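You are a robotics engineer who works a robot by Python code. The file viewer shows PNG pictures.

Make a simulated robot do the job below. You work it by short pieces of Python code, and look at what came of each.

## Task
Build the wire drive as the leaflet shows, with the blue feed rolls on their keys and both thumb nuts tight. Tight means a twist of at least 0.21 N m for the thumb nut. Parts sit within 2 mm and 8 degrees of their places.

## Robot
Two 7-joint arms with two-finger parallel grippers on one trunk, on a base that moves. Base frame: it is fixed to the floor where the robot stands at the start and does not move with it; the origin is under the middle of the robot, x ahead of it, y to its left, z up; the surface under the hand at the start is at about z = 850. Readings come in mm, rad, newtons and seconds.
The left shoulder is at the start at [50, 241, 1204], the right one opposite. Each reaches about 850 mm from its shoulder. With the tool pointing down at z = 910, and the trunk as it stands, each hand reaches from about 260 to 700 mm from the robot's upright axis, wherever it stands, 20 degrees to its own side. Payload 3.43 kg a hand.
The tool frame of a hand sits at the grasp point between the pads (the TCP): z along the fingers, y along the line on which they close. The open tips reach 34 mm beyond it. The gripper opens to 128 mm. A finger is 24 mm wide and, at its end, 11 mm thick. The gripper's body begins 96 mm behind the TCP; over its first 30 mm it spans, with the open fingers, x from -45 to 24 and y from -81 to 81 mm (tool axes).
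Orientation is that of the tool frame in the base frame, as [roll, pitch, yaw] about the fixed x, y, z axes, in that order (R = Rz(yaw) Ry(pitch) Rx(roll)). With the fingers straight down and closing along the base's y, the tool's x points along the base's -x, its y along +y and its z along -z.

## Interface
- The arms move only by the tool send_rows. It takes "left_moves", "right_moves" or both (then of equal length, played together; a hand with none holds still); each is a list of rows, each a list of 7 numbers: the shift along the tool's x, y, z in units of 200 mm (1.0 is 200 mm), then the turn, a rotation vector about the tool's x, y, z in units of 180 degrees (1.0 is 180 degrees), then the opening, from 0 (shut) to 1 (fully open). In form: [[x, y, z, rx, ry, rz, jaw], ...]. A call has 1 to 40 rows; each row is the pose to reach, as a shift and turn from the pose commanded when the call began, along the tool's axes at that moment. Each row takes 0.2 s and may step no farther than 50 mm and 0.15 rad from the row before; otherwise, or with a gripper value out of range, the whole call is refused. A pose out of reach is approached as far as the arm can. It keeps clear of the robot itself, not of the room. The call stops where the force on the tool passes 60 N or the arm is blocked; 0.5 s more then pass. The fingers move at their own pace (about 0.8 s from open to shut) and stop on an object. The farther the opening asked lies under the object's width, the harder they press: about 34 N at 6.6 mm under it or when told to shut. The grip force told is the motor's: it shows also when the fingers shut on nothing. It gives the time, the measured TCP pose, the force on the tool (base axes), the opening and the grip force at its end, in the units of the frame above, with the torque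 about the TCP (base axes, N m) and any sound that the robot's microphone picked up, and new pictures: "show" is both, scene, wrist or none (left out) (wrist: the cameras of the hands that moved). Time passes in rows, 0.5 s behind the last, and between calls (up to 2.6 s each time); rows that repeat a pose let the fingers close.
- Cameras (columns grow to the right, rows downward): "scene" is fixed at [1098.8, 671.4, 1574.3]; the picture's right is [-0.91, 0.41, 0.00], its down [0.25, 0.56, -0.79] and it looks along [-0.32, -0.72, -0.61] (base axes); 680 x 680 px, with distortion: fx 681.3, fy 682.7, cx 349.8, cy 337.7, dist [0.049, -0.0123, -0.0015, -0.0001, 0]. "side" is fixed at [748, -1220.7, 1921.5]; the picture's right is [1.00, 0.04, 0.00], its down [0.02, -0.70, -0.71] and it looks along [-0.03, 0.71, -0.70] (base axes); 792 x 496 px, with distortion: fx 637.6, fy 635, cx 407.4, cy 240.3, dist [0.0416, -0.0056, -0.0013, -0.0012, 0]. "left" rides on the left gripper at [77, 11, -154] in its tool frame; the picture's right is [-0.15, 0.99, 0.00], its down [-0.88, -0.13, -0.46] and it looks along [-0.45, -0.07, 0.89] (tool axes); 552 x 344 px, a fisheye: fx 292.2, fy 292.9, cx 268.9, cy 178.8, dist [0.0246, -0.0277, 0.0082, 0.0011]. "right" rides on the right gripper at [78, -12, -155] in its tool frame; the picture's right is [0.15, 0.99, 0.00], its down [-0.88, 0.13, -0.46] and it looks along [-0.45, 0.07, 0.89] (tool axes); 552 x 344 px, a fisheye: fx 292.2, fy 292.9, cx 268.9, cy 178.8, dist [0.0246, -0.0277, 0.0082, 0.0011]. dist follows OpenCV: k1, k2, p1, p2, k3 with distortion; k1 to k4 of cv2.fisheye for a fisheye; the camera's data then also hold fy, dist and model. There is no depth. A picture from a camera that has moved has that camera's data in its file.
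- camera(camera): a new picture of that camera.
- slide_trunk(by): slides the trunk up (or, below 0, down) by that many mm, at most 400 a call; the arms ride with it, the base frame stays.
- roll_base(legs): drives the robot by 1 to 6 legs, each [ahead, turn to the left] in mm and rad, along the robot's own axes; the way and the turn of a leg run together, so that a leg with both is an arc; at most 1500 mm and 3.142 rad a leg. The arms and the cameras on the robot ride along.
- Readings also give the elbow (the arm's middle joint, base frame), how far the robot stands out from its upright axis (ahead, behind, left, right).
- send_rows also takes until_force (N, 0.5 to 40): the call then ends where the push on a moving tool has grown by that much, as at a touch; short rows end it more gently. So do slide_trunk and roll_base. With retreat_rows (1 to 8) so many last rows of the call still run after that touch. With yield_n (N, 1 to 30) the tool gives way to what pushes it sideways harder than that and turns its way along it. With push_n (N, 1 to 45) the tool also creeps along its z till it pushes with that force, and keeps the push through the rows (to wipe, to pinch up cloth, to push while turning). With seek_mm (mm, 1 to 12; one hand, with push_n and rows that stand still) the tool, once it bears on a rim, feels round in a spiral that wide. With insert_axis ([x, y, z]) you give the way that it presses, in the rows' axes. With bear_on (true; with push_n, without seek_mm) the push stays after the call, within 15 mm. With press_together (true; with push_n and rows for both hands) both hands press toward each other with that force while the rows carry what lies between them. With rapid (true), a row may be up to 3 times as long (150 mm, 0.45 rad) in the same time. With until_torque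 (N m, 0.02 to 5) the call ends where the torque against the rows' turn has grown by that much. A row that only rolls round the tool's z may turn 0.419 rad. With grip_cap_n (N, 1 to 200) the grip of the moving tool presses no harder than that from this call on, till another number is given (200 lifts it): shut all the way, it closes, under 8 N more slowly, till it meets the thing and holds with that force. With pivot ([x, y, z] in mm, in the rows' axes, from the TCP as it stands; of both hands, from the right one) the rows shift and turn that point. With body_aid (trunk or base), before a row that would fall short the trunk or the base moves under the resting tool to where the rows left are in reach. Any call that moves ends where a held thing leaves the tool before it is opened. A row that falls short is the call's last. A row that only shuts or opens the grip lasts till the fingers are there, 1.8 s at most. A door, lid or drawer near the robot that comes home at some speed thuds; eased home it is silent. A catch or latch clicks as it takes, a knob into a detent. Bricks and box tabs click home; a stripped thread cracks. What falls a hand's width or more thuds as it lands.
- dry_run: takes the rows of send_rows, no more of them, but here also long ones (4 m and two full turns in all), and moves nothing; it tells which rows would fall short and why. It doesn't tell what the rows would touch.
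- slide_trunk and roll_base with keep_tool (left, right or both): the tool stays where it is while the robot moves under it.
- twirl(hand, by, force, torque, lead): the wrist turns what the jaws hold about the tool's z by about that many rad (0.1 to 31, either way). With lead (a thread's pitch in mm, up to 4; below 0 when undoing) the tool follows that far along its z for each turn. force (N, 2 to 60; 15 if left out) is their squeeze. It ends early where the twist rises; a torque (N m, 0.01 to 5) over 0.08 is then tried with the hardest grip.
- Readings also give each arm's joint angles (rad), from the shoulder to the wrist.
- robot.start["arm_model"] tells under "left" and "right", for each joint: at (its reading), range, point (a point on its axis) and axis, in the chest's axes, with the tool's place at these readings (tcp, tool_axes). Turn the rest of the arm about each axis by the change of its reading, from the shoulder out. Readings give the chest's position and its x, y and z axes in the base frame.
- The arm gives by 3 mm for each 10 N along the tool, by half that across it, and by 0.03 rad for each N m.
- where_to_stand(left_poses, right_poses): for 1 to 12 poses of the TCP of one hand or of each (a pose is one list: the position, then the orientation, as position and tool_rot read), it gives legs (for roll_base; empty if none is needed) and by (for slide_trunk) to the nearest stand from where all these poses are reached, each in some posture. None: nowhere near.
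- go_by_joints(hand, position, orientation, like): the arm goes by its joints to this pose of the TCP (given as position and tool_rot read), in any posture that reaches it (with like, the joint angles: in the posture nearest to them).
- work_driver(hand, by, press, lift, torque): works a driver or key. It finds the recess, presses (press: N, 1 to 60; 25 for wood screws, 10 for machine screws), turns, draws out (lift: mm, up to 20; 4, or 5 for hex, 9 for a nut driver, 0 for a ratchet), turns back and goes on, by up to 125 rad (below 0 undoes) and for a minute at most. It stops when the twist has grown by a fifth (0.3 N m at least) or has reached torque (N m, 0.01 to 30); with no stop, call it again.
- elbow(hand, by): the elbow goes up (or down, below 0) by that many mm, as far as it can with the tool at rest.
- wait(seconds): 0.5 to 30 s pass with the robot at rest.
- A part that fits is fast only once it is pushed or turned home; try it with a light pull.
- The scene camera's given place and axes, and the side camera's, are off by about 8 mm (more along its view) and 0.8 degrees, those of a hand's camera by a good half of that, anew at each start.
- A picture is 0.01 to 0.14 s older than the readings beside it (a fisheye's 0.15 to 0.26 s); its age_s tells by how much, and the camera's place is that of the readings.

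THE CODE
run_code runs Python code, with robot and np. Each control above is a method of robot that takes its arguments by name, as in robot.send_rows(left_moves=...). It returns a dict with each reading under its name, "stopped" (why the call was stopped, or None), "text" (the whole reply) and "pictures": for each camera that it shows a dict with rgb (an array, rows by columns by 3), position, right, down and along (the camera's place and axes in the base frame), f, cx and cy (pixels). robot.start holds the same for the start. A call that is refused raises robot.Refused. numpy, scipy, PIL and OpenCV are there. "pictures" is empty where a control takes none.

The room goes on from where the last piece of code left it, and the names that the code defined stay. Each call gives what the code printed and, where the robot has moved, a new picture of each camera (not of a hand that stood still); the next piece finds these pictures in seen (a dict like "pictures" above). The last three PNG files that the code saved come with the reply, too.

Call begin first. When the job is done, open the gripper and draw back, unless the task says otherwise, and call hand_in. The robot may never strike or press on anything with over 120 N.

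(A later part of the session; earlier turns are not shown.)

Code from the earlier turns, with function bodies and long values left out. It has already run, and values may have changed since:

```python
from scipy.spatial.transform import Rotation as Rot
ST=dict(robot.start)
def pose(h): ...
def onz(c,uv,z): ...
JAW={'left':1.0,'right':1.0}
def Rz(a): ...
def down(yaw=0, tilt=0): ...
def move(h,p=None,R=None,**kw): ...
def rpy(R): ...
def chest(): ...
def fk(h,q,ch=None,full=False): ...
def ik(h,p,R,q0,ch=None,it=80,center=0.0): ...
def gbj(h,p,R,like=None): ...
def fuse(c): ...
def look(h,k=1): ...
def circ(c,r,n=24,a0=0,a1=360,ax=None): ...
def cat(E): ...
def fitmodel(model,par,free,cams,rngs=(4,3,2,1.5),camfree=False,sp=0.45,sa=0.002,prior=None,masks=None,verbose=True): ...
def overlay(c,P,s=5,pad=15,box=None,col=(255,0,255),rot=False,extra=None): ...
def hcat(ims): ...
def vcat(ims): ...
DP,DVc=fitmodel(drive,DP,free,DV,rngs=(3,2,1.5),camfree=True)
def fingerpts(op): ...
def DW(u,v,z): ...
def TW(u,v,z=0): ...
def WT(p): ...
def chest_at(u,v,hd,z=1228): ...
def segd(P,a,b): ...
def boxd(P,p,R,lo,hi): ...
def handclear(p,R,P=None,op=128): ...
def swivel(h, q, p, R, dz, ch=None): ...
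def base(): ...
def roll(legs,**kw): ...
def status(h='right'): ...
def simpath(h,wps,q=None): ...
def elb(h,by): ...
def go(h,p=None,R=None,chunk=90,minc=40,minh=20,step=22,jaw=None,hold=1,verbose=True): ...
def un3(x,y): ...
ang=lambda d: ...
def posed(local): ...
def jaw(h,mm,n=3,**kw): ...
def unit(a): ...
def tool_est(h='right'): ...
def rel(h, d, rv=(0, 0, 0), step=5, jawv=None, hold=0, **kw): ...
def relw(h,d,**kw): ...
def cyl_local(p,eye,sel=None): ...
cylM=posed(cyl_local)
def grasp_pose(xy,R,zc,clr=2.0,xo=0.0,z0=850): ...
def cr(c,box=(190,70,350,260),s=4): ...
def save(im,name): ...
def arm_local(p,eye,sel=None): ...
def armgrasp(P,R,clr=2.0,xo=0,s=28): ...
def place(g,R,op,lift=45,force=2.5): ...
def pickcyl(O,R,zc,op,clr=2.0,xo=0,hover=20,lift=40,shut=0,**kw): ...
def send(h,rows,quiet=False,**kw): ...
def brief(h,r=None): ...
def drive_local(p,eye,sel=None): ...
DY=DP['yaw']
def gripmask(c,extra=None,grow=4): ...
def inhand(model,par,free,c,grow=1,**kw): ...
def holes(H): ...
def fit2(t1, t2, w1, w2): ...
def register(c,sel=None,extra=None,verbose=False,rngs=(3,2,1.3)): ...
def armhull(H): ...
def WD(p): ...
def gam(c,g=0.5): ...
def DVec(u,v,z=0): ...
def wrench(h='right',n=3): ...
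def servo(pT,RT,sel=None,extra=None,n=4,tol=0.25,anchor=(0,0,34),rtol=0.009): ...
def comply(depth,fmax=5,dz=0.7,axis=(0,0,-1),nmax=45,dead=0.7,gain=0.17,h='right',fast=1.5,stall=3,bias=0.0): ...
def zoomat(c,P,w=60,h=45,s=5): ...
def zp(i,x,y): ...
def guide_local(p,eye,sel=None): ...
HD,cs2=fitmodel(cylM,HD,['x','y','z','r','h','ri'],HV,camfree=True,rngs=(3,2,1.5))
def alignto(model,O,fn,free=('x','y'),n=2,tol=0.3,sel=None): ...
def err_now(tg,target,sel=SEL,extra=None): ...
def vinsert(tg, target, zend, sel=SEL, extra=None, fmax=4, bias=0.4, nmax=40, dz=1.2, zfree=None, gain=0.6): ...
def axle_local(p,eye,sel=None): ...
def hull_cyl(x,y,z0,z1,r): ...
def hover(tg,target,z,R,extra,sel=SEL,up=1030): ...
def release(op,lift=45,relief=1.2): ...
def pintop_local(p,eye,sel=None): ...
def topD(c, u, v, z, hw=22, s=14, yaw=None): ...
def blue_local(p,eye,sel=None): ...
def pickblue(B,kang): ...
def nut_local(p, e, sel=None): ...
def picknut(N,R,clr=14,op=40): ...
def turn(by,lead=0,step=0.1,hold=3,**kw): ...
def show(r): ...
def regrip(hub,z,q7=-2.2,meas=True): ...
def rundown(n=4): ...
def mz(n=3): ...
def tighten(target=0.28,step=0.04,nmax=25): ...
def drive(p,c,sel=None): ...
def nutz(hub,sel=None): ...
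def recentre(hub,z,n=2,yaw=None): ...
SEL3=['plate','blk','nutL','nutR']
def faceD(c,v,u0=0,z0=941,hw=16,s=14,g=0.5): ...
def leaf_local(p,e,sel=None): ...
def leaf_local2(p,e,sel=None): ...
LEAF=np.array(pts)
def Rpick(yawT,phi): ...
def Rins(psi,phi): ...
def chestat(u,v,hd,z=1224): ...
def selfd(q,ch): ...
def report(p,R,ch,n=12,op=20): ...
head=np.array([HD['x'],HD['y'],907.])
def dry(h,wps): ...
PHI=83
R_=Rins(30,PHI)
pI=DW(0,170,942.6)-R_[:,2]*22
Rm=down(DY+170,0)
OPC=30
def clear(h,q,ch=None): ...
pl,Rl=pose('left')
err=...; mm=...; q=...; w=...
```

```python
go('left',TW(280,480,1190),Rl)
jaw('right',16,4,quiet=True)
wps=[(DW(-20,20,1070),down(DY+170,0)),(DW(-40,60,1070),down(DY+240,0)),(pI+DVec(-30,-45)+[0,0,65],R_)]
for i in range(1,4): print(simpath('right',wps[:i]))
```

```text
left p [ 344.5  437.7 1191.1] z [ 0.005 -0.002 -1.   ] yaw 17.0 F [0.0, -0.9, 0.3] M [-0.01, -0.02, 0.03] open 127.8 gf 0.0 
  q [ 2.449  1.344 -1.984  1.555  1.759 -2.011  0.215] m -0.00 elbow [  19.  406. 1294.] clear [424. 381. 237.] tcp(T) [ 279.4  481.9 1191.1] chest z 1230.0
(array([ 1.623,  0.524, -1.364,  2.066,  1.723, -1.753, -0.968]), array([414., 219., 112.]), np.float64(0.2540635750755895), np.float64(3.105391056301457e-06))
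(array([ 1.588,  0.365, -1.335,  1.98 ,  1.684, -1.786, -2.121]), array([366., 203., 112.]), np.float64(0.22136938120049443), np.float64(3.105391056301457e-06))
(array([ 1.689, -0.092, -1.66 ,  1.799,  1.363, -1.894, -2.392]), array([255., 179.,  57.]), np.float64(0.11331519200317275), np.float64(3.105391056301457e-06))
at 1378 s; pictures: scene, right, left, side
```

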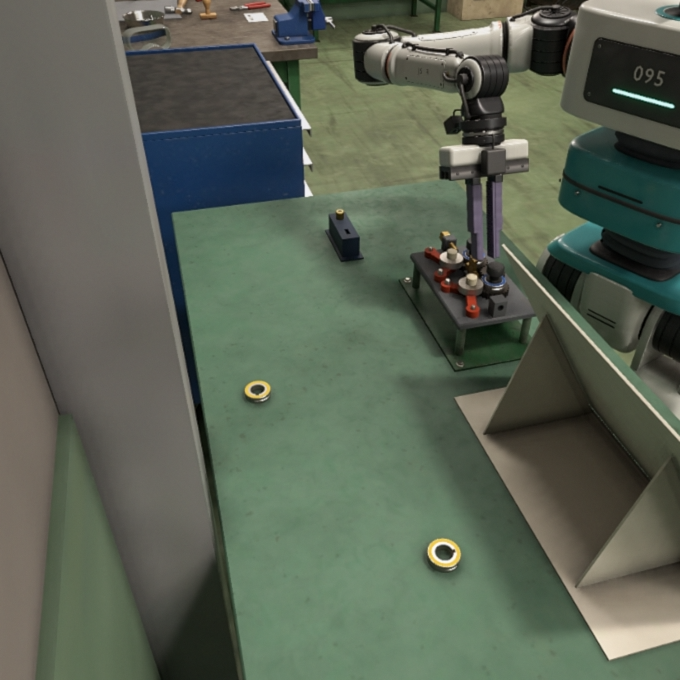

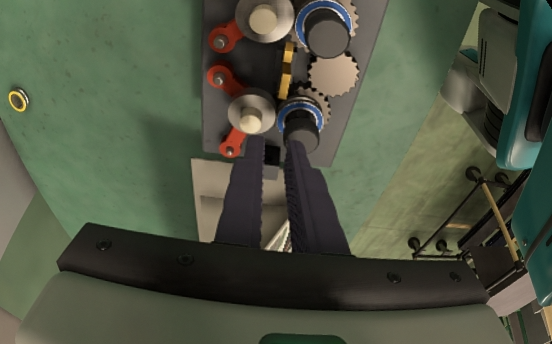

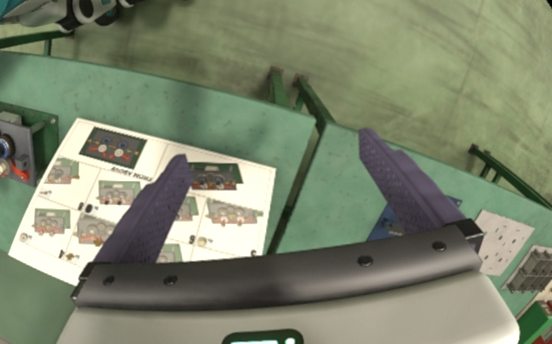

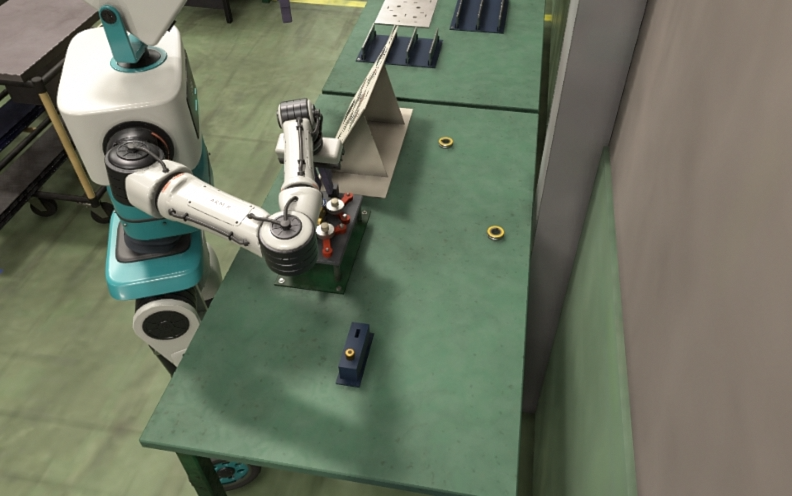

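```python
go('right',pose('right')[0]+[0,0,40],None,verbose=False)
for p_,Rw in wps: go('right',p_,Rw,hold=3)
W=[register(look('right'),SEL3)]; print(W[-1]['dreg'])
go('right',pI+DVec(-10,-25)+[0,0,25],R_,hold=3,step=8)
W.append(register(look('right'),SEL3)); print(W[-1]['dreg'])
save(vcat([hcat([overlay(c,drive(DP,c,SEL3)[0],3,box=(130,60,430,260)) for c in W]),hcat([faceD(c,111.8,g=0.8) for c in W])]),'a.png')
```

```text
right p [ 486.3 -131.5 1070.2] z [ 0.004 -0.001 -1.   ] yaw 161.8 F [-0.33, -0.02, 0.31] M [0.01, -0.03, 0.0] open 16.0 gf 0.1 
  q [ 1.614  0.522 -1.349  2.07   1.719 -1.766 -0.958] m 0.24 elbow [ 605. -334. 1245.] clear [413. 221. 118.] tcp(T) [ 500.   -61.6 1070.2] chest z 1228.9
right p [ 471.4  -88.2 1069. ] z [-0.002 -0.004 -1.   ] yaw -128.0 F [0.19, 0.05, -0.23] M [0.0, -0.04, 0.01] open 16.0 gf 0.1 
  q [ 1.625  0.37  -1.381  1.979  1.705 -1.744 -2.126] m 0.26 elbow [ 602. -286. 1253.] clear [372. 202. 112.] tcp(T) [ 479.1  -20.9 1069. ] chest z 1231.8
right p [ 481.7  -21.8 1026.8] z [ 0.477 -0.186 -0.859] yaw -98.0 F [0.04, 0.24, -0.1] M [0.0, -0.01, 0.04] open 16.0 gf 0.0 
  q [ 1.871 -0.115 -1.782  1.803  1.51  -1.712 -2.368] m 0.29 elbow [ 536. -155. 1311.] clear [282. 188.  56.] tcp(T) [ 480.    46.3 1026.8] chest z 1227.2
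[-0.089  0.2   -0.227]
right p [501.4  -4.9 986.9] z [ 0.473 -0.191 -0.86 ] yaw -98.5 F [-0.08, -0.06, -0.2] M [-0.03, -0.03, 0.02] open 16.0 gf 0.1 
  q [ 1.789 -0.157 -1.866  1.686  1.431 -1.651 -2.412] m 0.24 elbow [ 534. -144. 1288.] clear [257. 150.  32.] tcp(T) [497.1  65.8 986.9] chest z 1227.2
[-0.005 -0.043  0.04 ]
at 1389 s; pictures: scene, right, side, a.png
```

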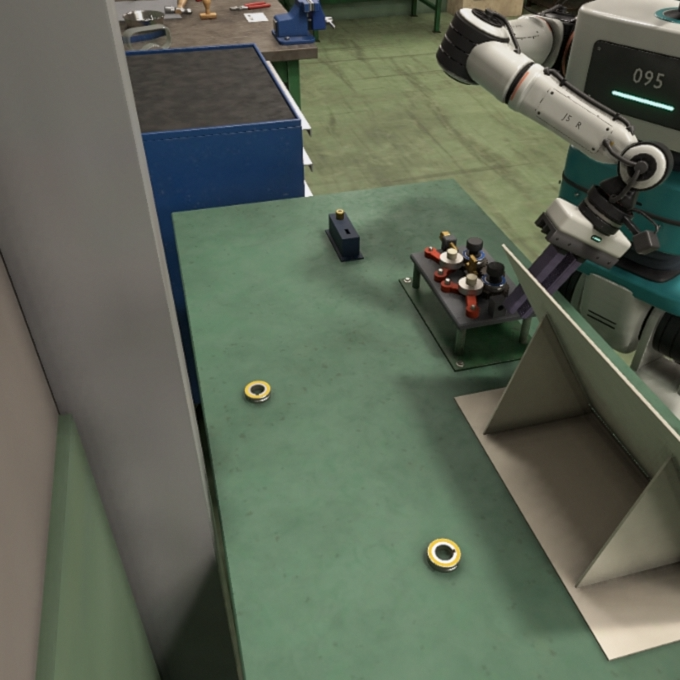

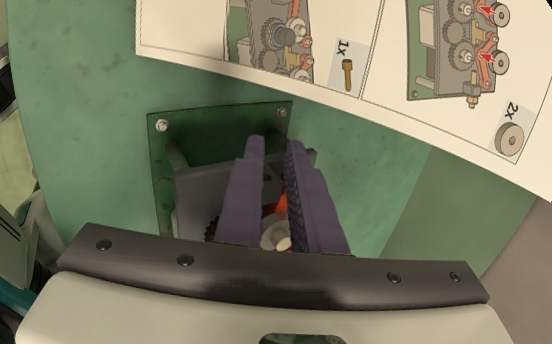

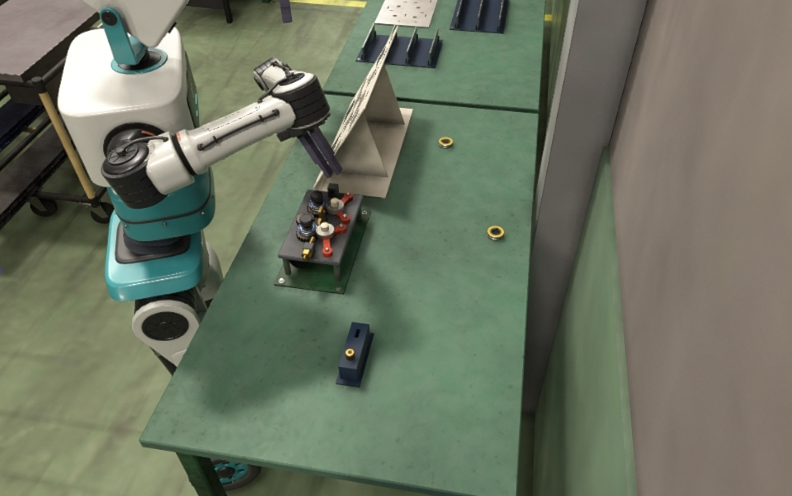

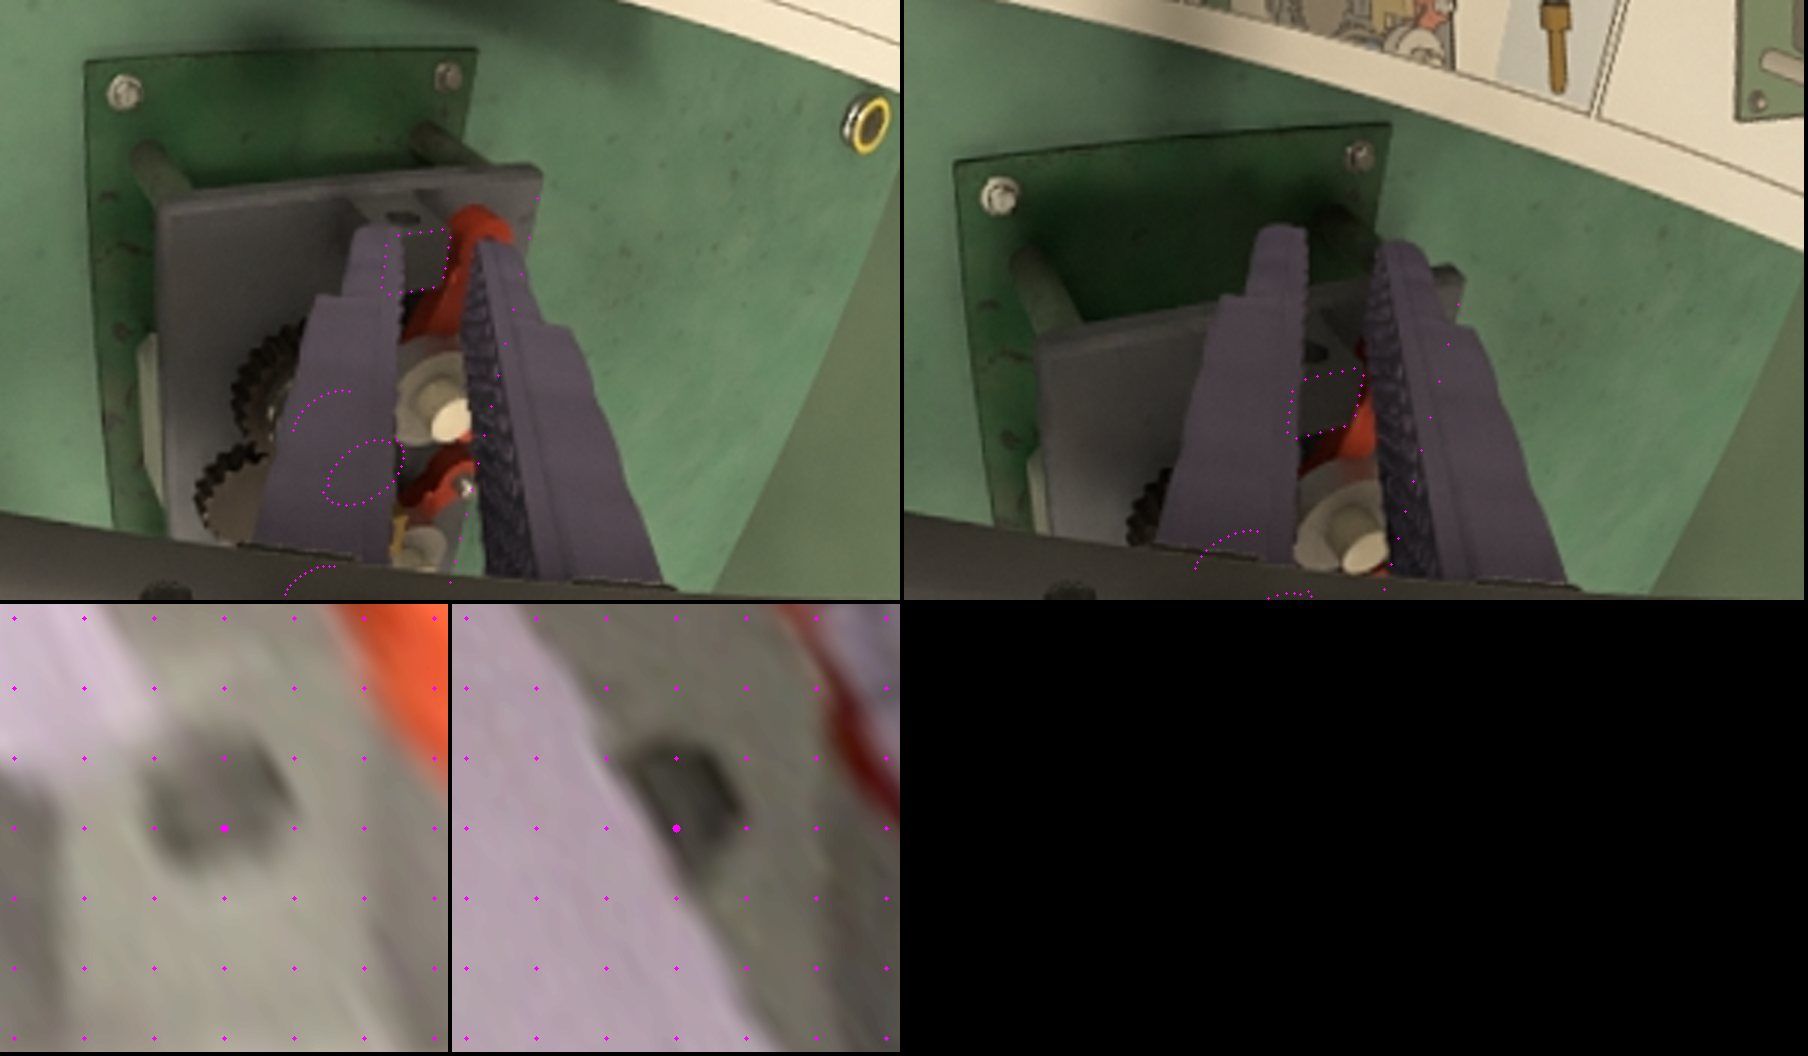

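```python
go('right',pI+DVec(-25,-25)+[0,0,45],R_,hold=1,step=8,verbose=False)
OPC=66; jaw('right',60,4,quiet=True)
W.append(look('right'))
for dp,psi in[((-20,-12,40),38),((-12,-30,45),22)]:
    go('right',pI+DVec(dp[0],dp[1])+[0,0,dp[2]],Rins(psi,PHI),hold=3,step=8); W.append(look('right'))
for c in (W[0],W[1]):
    for px in[]: pass
save(vcat([hcat([cr(gam(c,0.7),(110,50,410,260),3) for c in W[2:4]]),hcat([cr(gam(c,0.7),(110,50,410,260),3) for c in (W[4],W[1])])]),'a.png')
```

```text
right p [ 496.9    8.9 1001.5] z [ 0.589 -0.204 -0.782] yaw -98.2 F [-0.02, -0.06, -0.21] M [0.0, 0.02, -0.01] open 60.3 gf 0.1 
  q [ 1.827 -0.269 -1.887  1.658  1.398 -1.723 -2.34 ] m 0.13 elbow [ 513. -120. 1296.] clear [246. 171.  21.] tcp(T) [ 490.7   78.9 1001.5] chest z 1227.2
right p [ 498.3   -9.7 1004.3] z [ 0.353 -0.172 -0.92 ] yaw -98.1 F [-0.06, -0.23, 0.01] M [0.03, 0.02, 0.01] open 60.3 gf 0.0 
  q [ 1.794 -0.075 -1.791  1.686  1.522 -1.635 -2.515] m 0.33 elbow [ 552. -164. 1292.] clear [276. 147.  36.] tcp(T) [ 494.7   60.6 1004.3] chest z 1229.1
at 1394 s; pictures: scene, right, side, a.png
```

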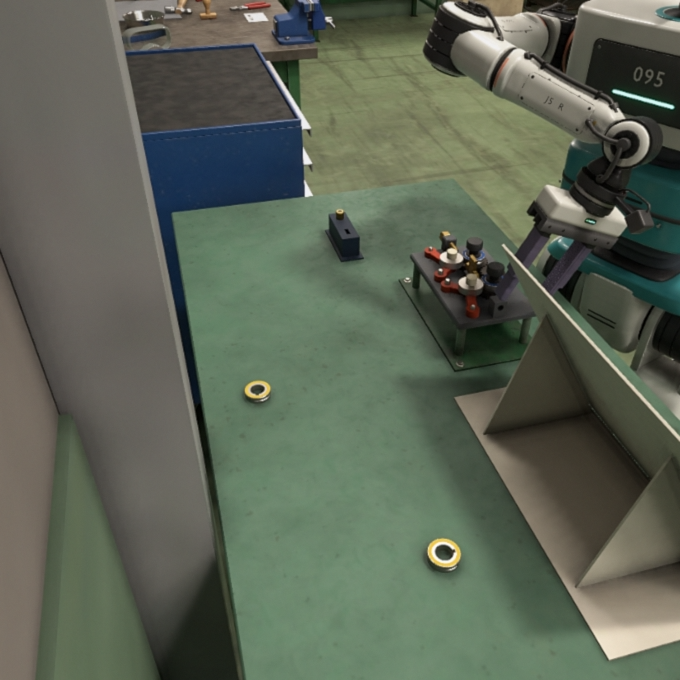

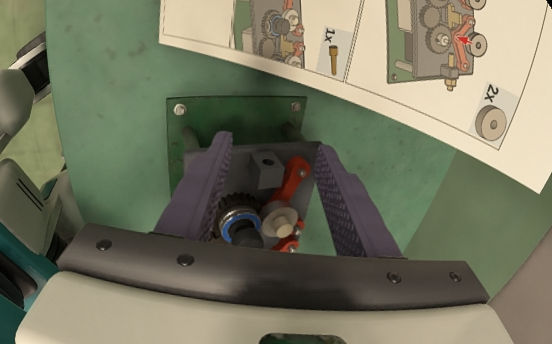

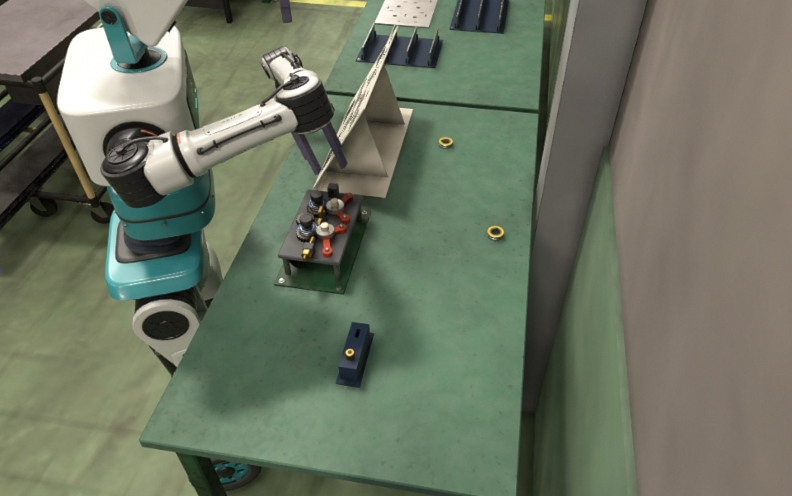

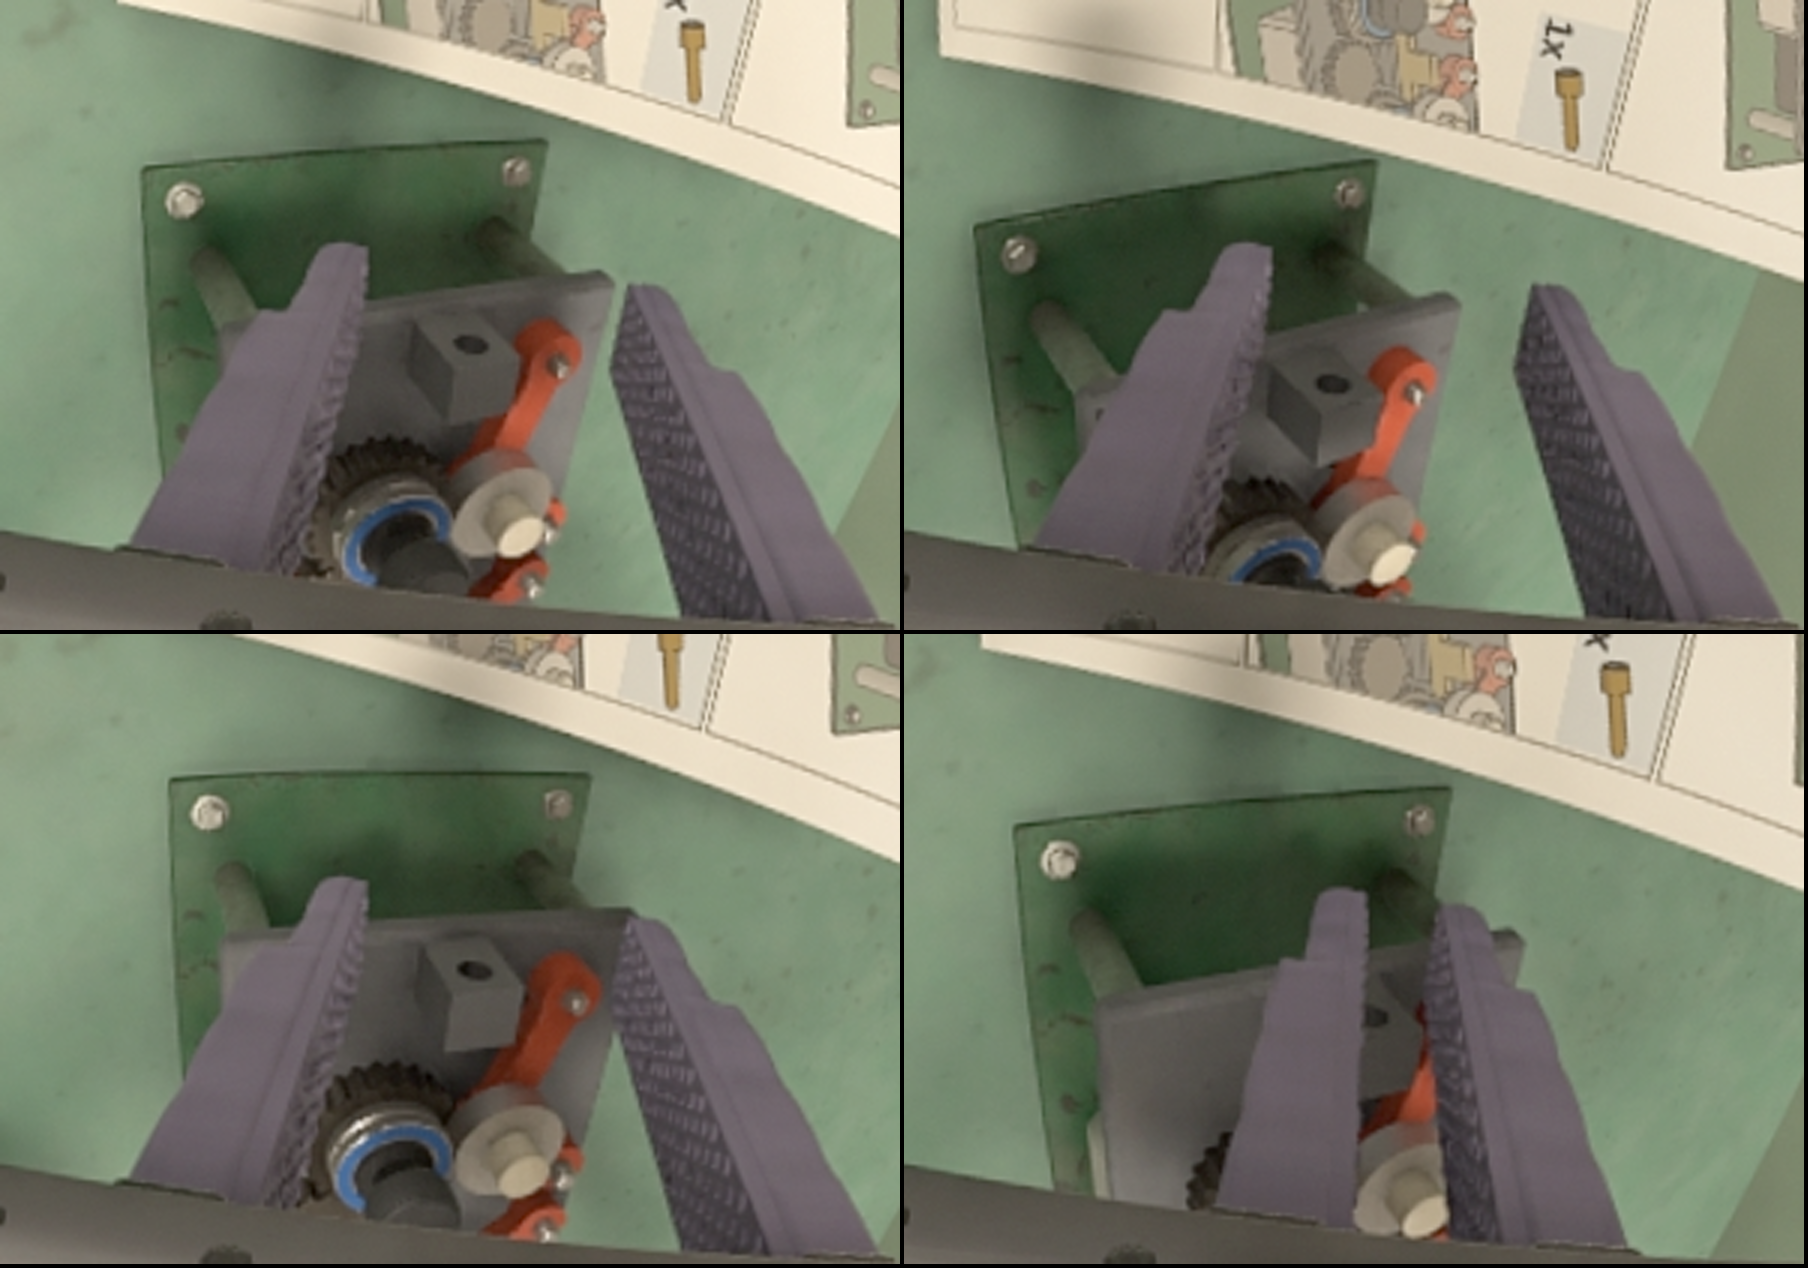

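```python
print(WD(onz(W[2],(156.7,106.3),850)),WD(onz(W[2],(291.7,96.3),850)))
def seg(a,b,n,m=0.06):
    a=np.array(a,float); b=np.array(b,float); t=np.linspace(m,1-m,n); return a+(b-a)*t[:,None],np.tile((b-a)/np.linalg.norm(b-a),(n,1))
AXV=np.array([[1,0,0],[0,0,1],[0,1,0.]]).T
def side_local(p,e,sel=None):
    E={}
    E['base']=[seg((p['b0'],p['bv'],850),(p['b1'],p['bv'],850),20),seg((p['b0'],p['bv'],850),(p['b0'],20,850),14),seg((p['b1'],p['bv'],853),(p['b1'],90,853),7)]
    E['plate']=[seg((p['p0'],114.26,p['pz']),(67.8,114.26,p['pz']),24),seg((p['p0'],114.26,p['pz']),(p['p0'],30,p['pz']),12),seg((p['p1'],114.26,922.1),(p['p1'],30,922.1),12)]
    E['hole']=[circ((p['hu'],111.77,p['hz']),p['hr'],20,ax=AXV)]
    E['blk']=[seg((-11,91.85,952.7),(10.8,91.85,952.7),6,.15),seg((10.8,111.77,952.7),(10.8,91.85,952.7),6,.15),seg((10.8,111.77,952.7),(10.8,111.77,928),5,.15)]
    L=lambda z:(p['lu']+(z-1000)*p['ls'],196.7,z)
    E['leaf']=[seg(L(880),L(1090),26)]
    return cat([x for k_ in E if sel is None or k_ in sel for x in E[k_]])
sideM=posed(side_local); o=DW(0,0,0)
a=WD(onz(W[2],(156.7,106.3),850)); b=WD(onz(W[2],(291.7,96.3),850))
SP=dict(x=o[0],y=o[1],z=0,yaw=DY,b0=a[0],b1=b[0],bv=(a[1]+b[1])/2,p0=-69.5,p1=67.8,pz=916,hu=-0.2,hz=942.8,hr=4.8,lu=-6,ls=0.577)
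for c in W: c['mask']=gripmask(c,grow=2)
SP,Wk=fitmodel(sideM,SP,['b0','b1','bv','p0','pz','hu','hz','hr','lu','ls'],W,rngs=(5,4,3,2,1.5),camfree=True)
print([ (k_['position']-c['position']).round(2) for k_,c in zip(Wk,W)])
save(vcat([hcat([overlay(gam(c,.7),sideM(SP,c)[0],3,box=(110,30,410,240)) for c in Wk[2:4]]),hcat([overlay(gam(c,.7),sideM(SP,c)[0],3,box=(110,30,410,240)) for c in (Wk[4],Wk[1])])]),'a.png')
save(hcat([faceD(c,111.8,g=0.8,z0=943) for c in Wk[2:]]),'b.png')
```

```text
[-79.93  137.619 850.   ] [ 80.499 138.219 850.   ]
b0=-80.26(0.16) b1=79.12(0.23) bv=139.94(0.15) p0=-69.87(0.22) pz=913.32(0.25) hu=-0.47(0.17) hz=942.06(0.20) hr=5.11(0.08) lu=-6.86(0.45) ls=0.57(0.00) | n 606 med|r| 0.14
[array([-0.18,  0.51,  0.35]), array([-0.03, -0.13,  0.01]), array([ 0.25, -0.09, -0.75]), array([-0.28, -0.29, -0.44]), array([0.25, 0.81, 0.28])]
at 1394 s; pictures: a.png, b.png
```

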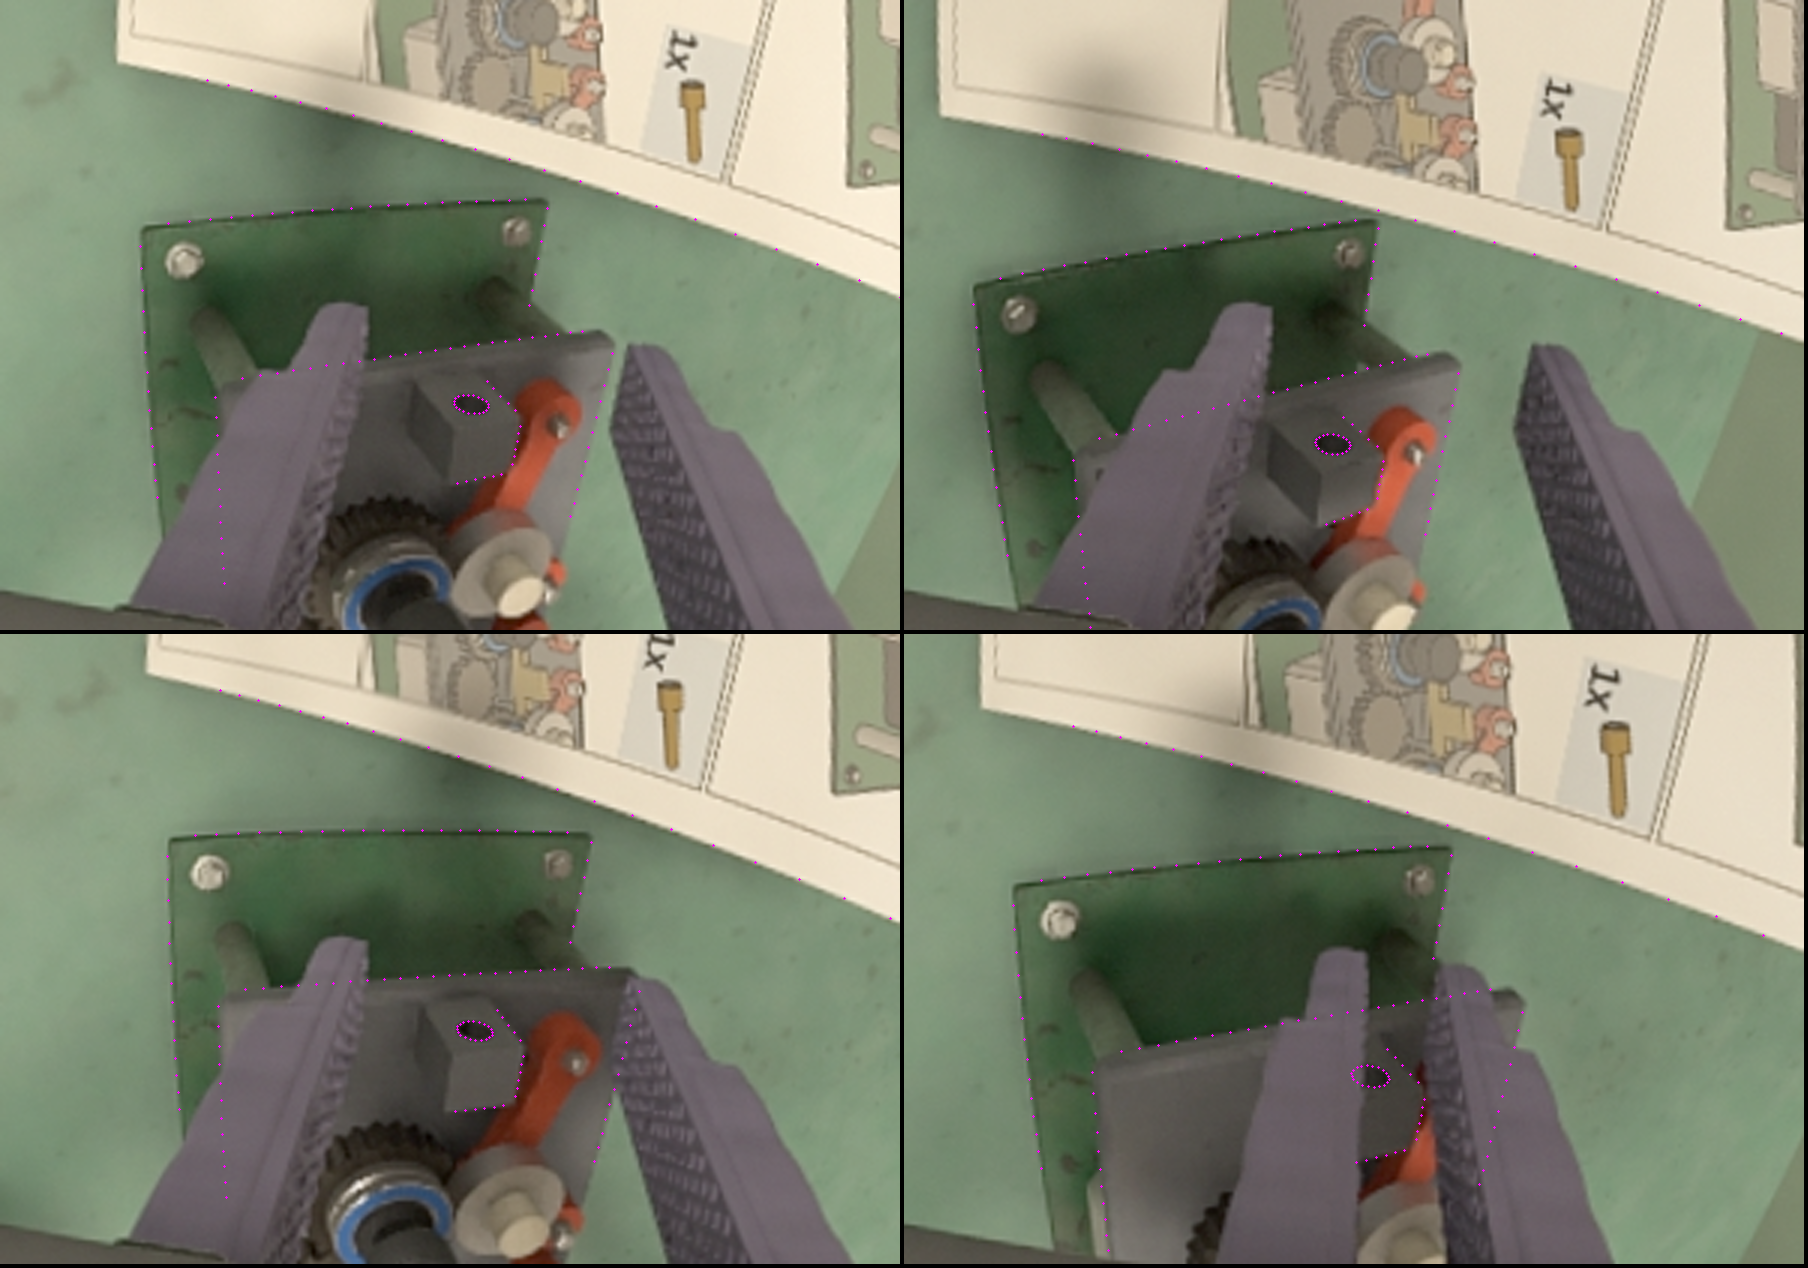

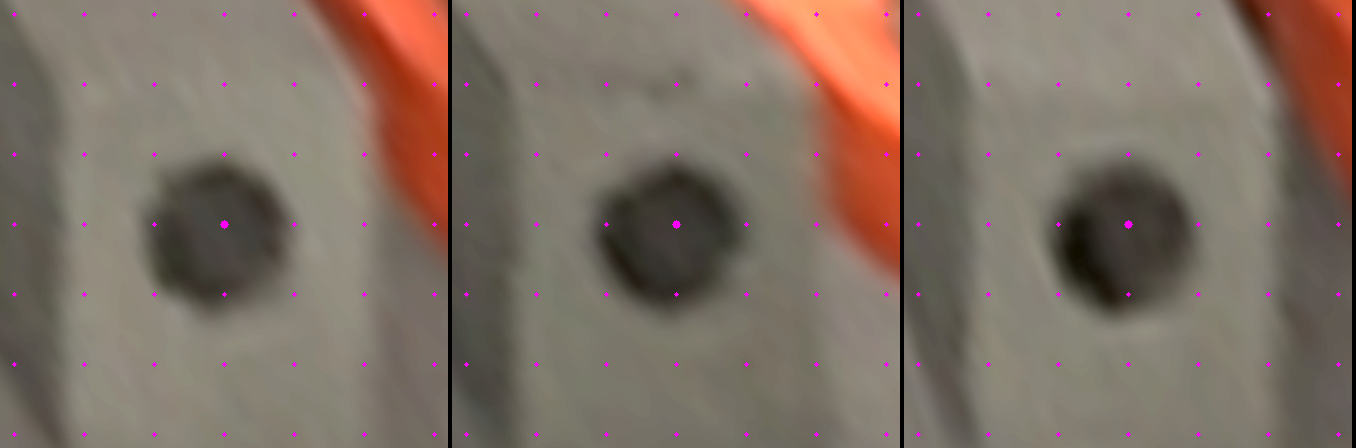

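```python
go('right',wps[2][0],R_,verbose=False); go('right',*wps[1],verbose=False); go('right',wps[0][0]+[0,0,20],wps[0][1],verbose=False)
go('right',TW(680,-330,1100),down(DY+150,0),jaw=36/128)
OPC=40
for yw in(20,30,45):
    Rp=Rpick(yw,PHI); pp=head-Rp[:,2]*70+[0,0,150]
    print(yw,'direct',simpath('right',[(pp,Rp)]))
    print(yw,'via',simpath('right',[((pose('right')[0]+pp)/2,down(DY+yw+130,-30)),(pp,Rp)]))
    report(pp,Rp,chest())
```

```text
right p [ 625.4 -422.1 1101.4] z [ 0.001 -0.    -1.   ] yaw 141.8 F [0.6, 0.2, -0.9] M [-0.03, -0.01, 0.01] open 35.4 gf 0.1 
  q [ 1.923  1.33  -1.632  1.855  1.735 -1.813 -1.637] m 0.19 elbow [ 502. -563. 1261.] clear [481. 454. 372.] tcp(T) [ 678.7 -329.7 1101.4] chest z 1229.7
20 direct (array([ 1.38 ,  2.557, -2.199,  2.45 , -1.894, -0.459, -0.156]), array([481., 453., 372.]), np.float64(0.0), np.float64(36.2312378917727))
20 via (array([ 1.372,  2.552, -2.197,  2.45 , -1.885, -0.468, -0.162]), array([481., 421., 371.]), np.float64(0.0), np.float64(56.86565342098024))
   q [ 0.31  2.19 -1.76  2.45  1.63  1.3   2.85] m 0.06 elbow [ 359. -591. 1384.] wrist [ 380. -514. 1094.] leaf [481. 598.] 508 self 448
   q [-0.51 -0.13  1.28  2.45  1.58 -1.06  2.29] m 0.06 elbow [ 154. -372.  956.] wrist [ 380. -514. 1094.] leaf [481. 516.] 508 self 241
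   q [ 0.18  2.18 -1.68  2.45 -1.49 -1.37 -0.29] m 0.06 elbow [ 379. -583. 1387.] wrist [ 380. -514. 1094.] leaf [481. 598.] 508 self 448
30 direct (array([ 1.15 ,  2.419, -2.069,  2.283,  0.987,  0.685, -2.941]), array([481., 455., 374.]), np.float64(0.0), np.float64(16.70694565342834))
30 via (array([ 1.143,  2.416, -2.067,  2.284, -2.148, -0.69 ,  0.195]), array([481., 443., 373.]), np.float64(0.0), np.float64(34.508874468044056))
   q [-0.49  0.03  1.33  2.28  1.76 -1.21  2.21] m 0.23 elbow [ 180. -417.  955.] wrist [ 403. -562. 1094.] leaf [481. 543.] 518 self 286
   q [ 0.16  2.2  -1.66  2.28 -1.69 -1.35 -0.08] m 0.23 elbow [ 381. -578. 1394.] wrist [ 403. -562. 1094.] leaf [481. 640.] 518 self 496
   q [-0.51  0.04  1.32  2.28 -1.38  1.19 -0.93] m 0.23 elbow [ 177. -419.  957.] wrist [ 403. -562. 1094.] leaf [481. 547.] 518 self 289
45 direct (array([ 0.819,  2.229, -1.869,  2.009,  0.843,  1.034, -2.716]), array([481., 458., 375.]), np.float64(0.0), np.float64(10.059022229009422))
45 via (array([ 0.788,  2.223, -1.858,  2.009,  0.863,  1.05 , -2.732]), array([481., 453., 374.]), np.float64(0.0), np.float64(3.8717544818043037))
   q [-0.49  0.28  1.31  2.01  1.95 -1.39  2.09] m 0.50 elbow [ 220. -480.  969.] wrist [ 451. -625. 1094.] leaf [481. 588.] 529 self 355
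   q [-0.52  0.29  1.3   2.01 -1.16  1.36 -1.06] m 0.50 elbow [ 212. -486.  975.] wrist [ 451. -625. 1094.] leaf [481. 598.] 529 self 360
   q [ 0.11  2.16 -1.57  2.01 -1.95 -1.4   0.19] m 0.40 elbow [ 393. -579. 1386.] wrist [ 451. -625. 1094.] leaf [481. 692.] 529 self 510
at 1403 s; pictures: scene, right, side
```

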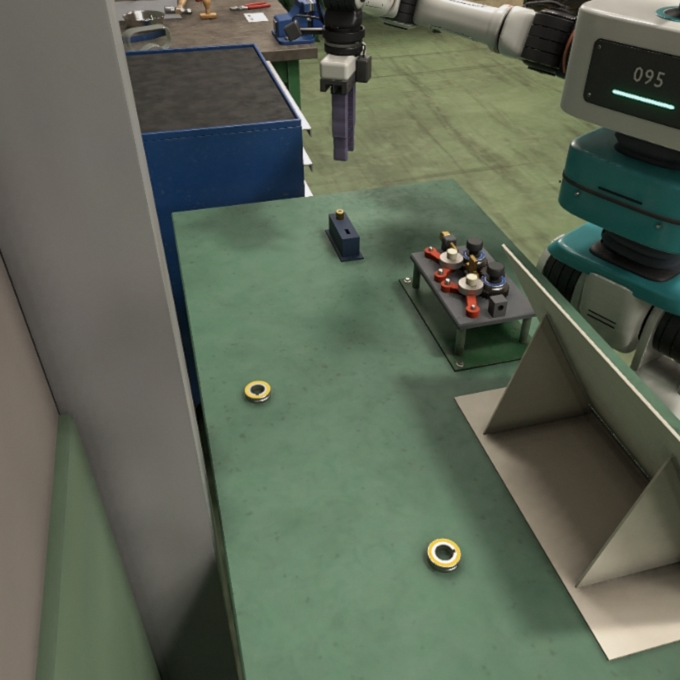

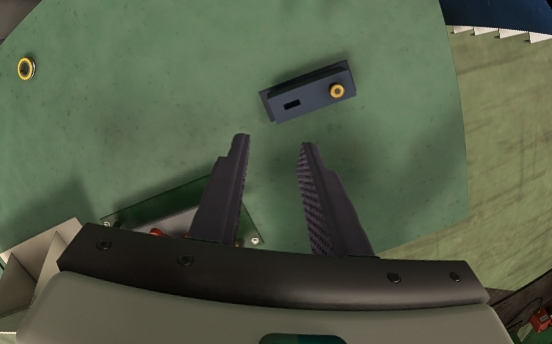

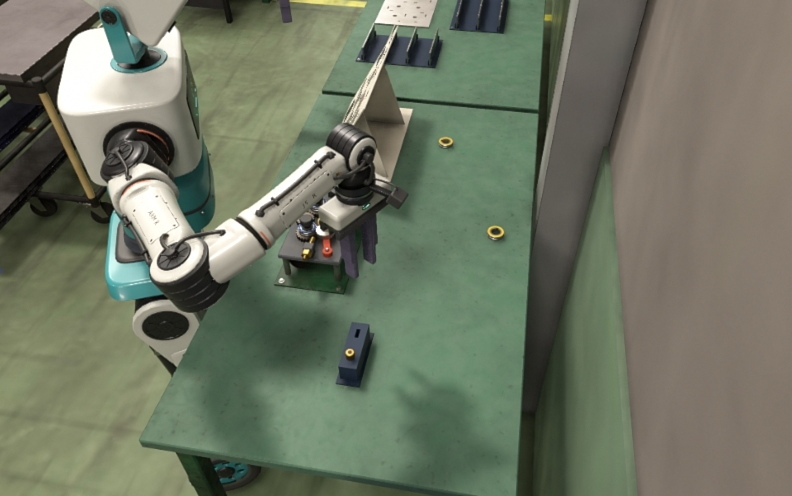

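```python
Rp=Rpick(45,PHI); pp=head-Rp[:,2]*40+[0,0,175]
qT,e,a=ik('right',pp,Rp,[0.11,2.16,-1.57,2.01,-1.95,-1.4,0.19],center=0.3); print(qT,e,a)
q0=np.array(ST['right_joint angles'])
for t in np.linspace(0,1,9):
    p,R,pts,_=fk('right',q0+(qT-q0)*t,None,True); print(WT(p).round(),R[:,2].round(2),WT(pts[3]).round())
r=gbj('right',pp,Rp,like=qT); status()
```

```text
[ 0.157  2.225 -1.484  2.069 -1.93  -1.288  0.234] 3.2155493553843715e-13 3.1952783103644114e-16
[ 678. -329. 1101.] [ 0.  0. -1.] [ 500. -560. 1261.]
[ 728. -430. 1039.] [ 0.14 -0.31 -0.94] [ 478. -580. 1237.]
[ 750. -539. 1021.] [ 0.24 -0.63 -0.74] [ 449. -599. 1227.]
[ 756. -627. 1047.] [ 0.35 -0.85 -0.4 ] [ 418. -614. 1233.]
[ 757. -667. 1101.] [ 0.5  -0.87 -0.01] [ 391. -624. 1252.]
[ 757. -650. 1153.] [ 0.7  -0.65  0.29] [ 371. -625. 1284.]
[ 748. -585. 1173.] [ 0.89 -0.25  0.38] [ 362. -618. 1322.]
[ 713. -503. 1146.] [0.95 0.21 0.22] [ 365. -601. 1363.]
[ 638. -438. 1087.] [ 0.79  0.6  -0.12] [ 382. -573. 1401.]
right p [ 569.2 -523.5 1088.1] z [ 0.795  0.594 -0.123] yaw -143.2 F [-0.7, 0.8, -0.4] M [0.01, 0.03, 0.0] open 35.4 gf 0.0 
  q [0.171, 2.225, -1.491, 2.072, -1.936, -1.276, 0.236] elbow [293.2, -621.2, 1398.6]
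  q [ 0.171  2.225 -1.491  2.072 -1.936 -1.276  0.236] m 0.34 elbow [ 378. -574. 1399.] clear [481. 674. 502.] tcp(T) [ 637.3 -438.  1088.1] chest z 1230.0
at 1411 s; pictures: scene, right, side
```

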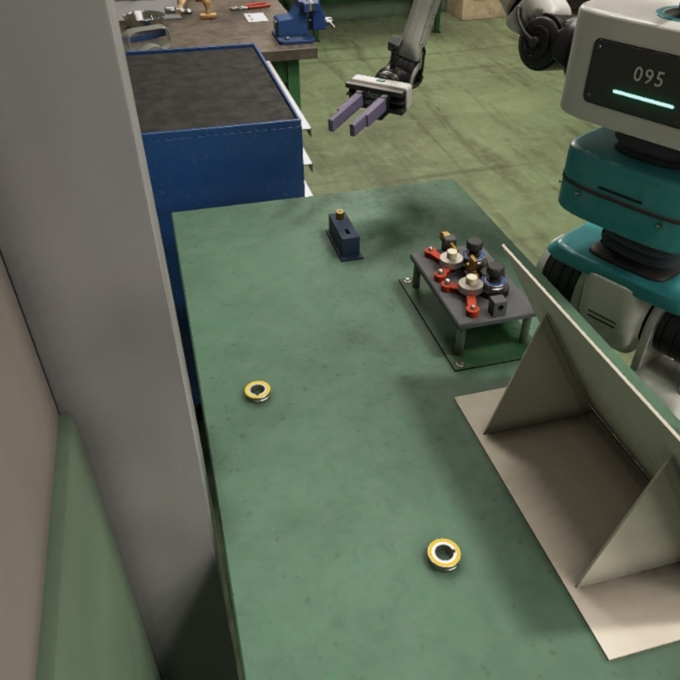

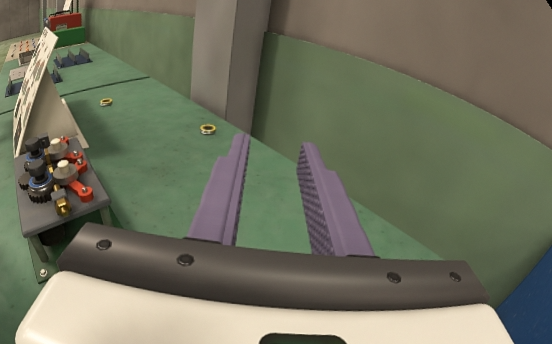

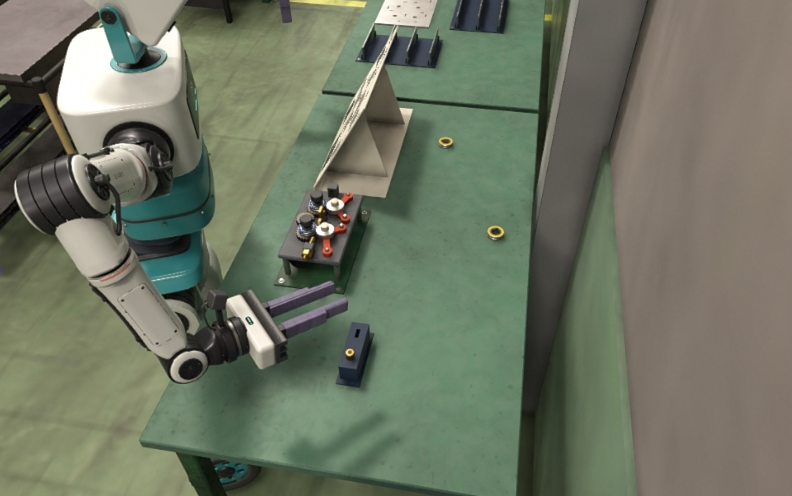

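```python
hd=np.array([HD['x'],HD['y'],909.5]); zt=Rp[:,2]
G=[]
go('right',hd-zt*70+[0,0,60],Rp,hold=3,step=15); G.append(look('right'))
r=move('right',hd-zt*62+[0,0,14],Rp,step=5,hold=3,until_force=6); status(); G.append(look('right'))
save(hcat([overlay(c,np.vstack([cylM(HD,c)[0]]),8,pad=35) for c in G]),'a.png')
```

```text
right p [ 547.2 -542.6  975.3] z [ 0.795  0.594 -0.121] yaw -143.2 F [0.3, 0.37, -0.13] M [-0.03, -0.01, 0.0] open 35.4 gf 0.1 
  q [ 0.154  1.876 -1.628  1.834 -1.948 -1.37   0.072] m 0.64 elbow [ 413. -609. 1304.] clear [481. 691. 528.] tcp(T) [ 618.2 -460.   975.3] chest z 1230.0
right p [ 550.8 -535.3  933.3] z [ 0.794  0.595 -0.121] yaw -143.1 F [-0.09, 0.18, -0.01] M [0.0, -0.01, -0.03] open 35.4 gf 0.1 
  q [ 0.15   1.733 -1.628  1.731 -1.932 -1.361  0.033] m 0.65 elbow [ 422. -611. 1258.] clear [481. 683. 526.] tcp(T) [ 620.8 -452.3  933.3] chest z 1230.0
at 1416 s; pictures: scene, right, side, a.png
```

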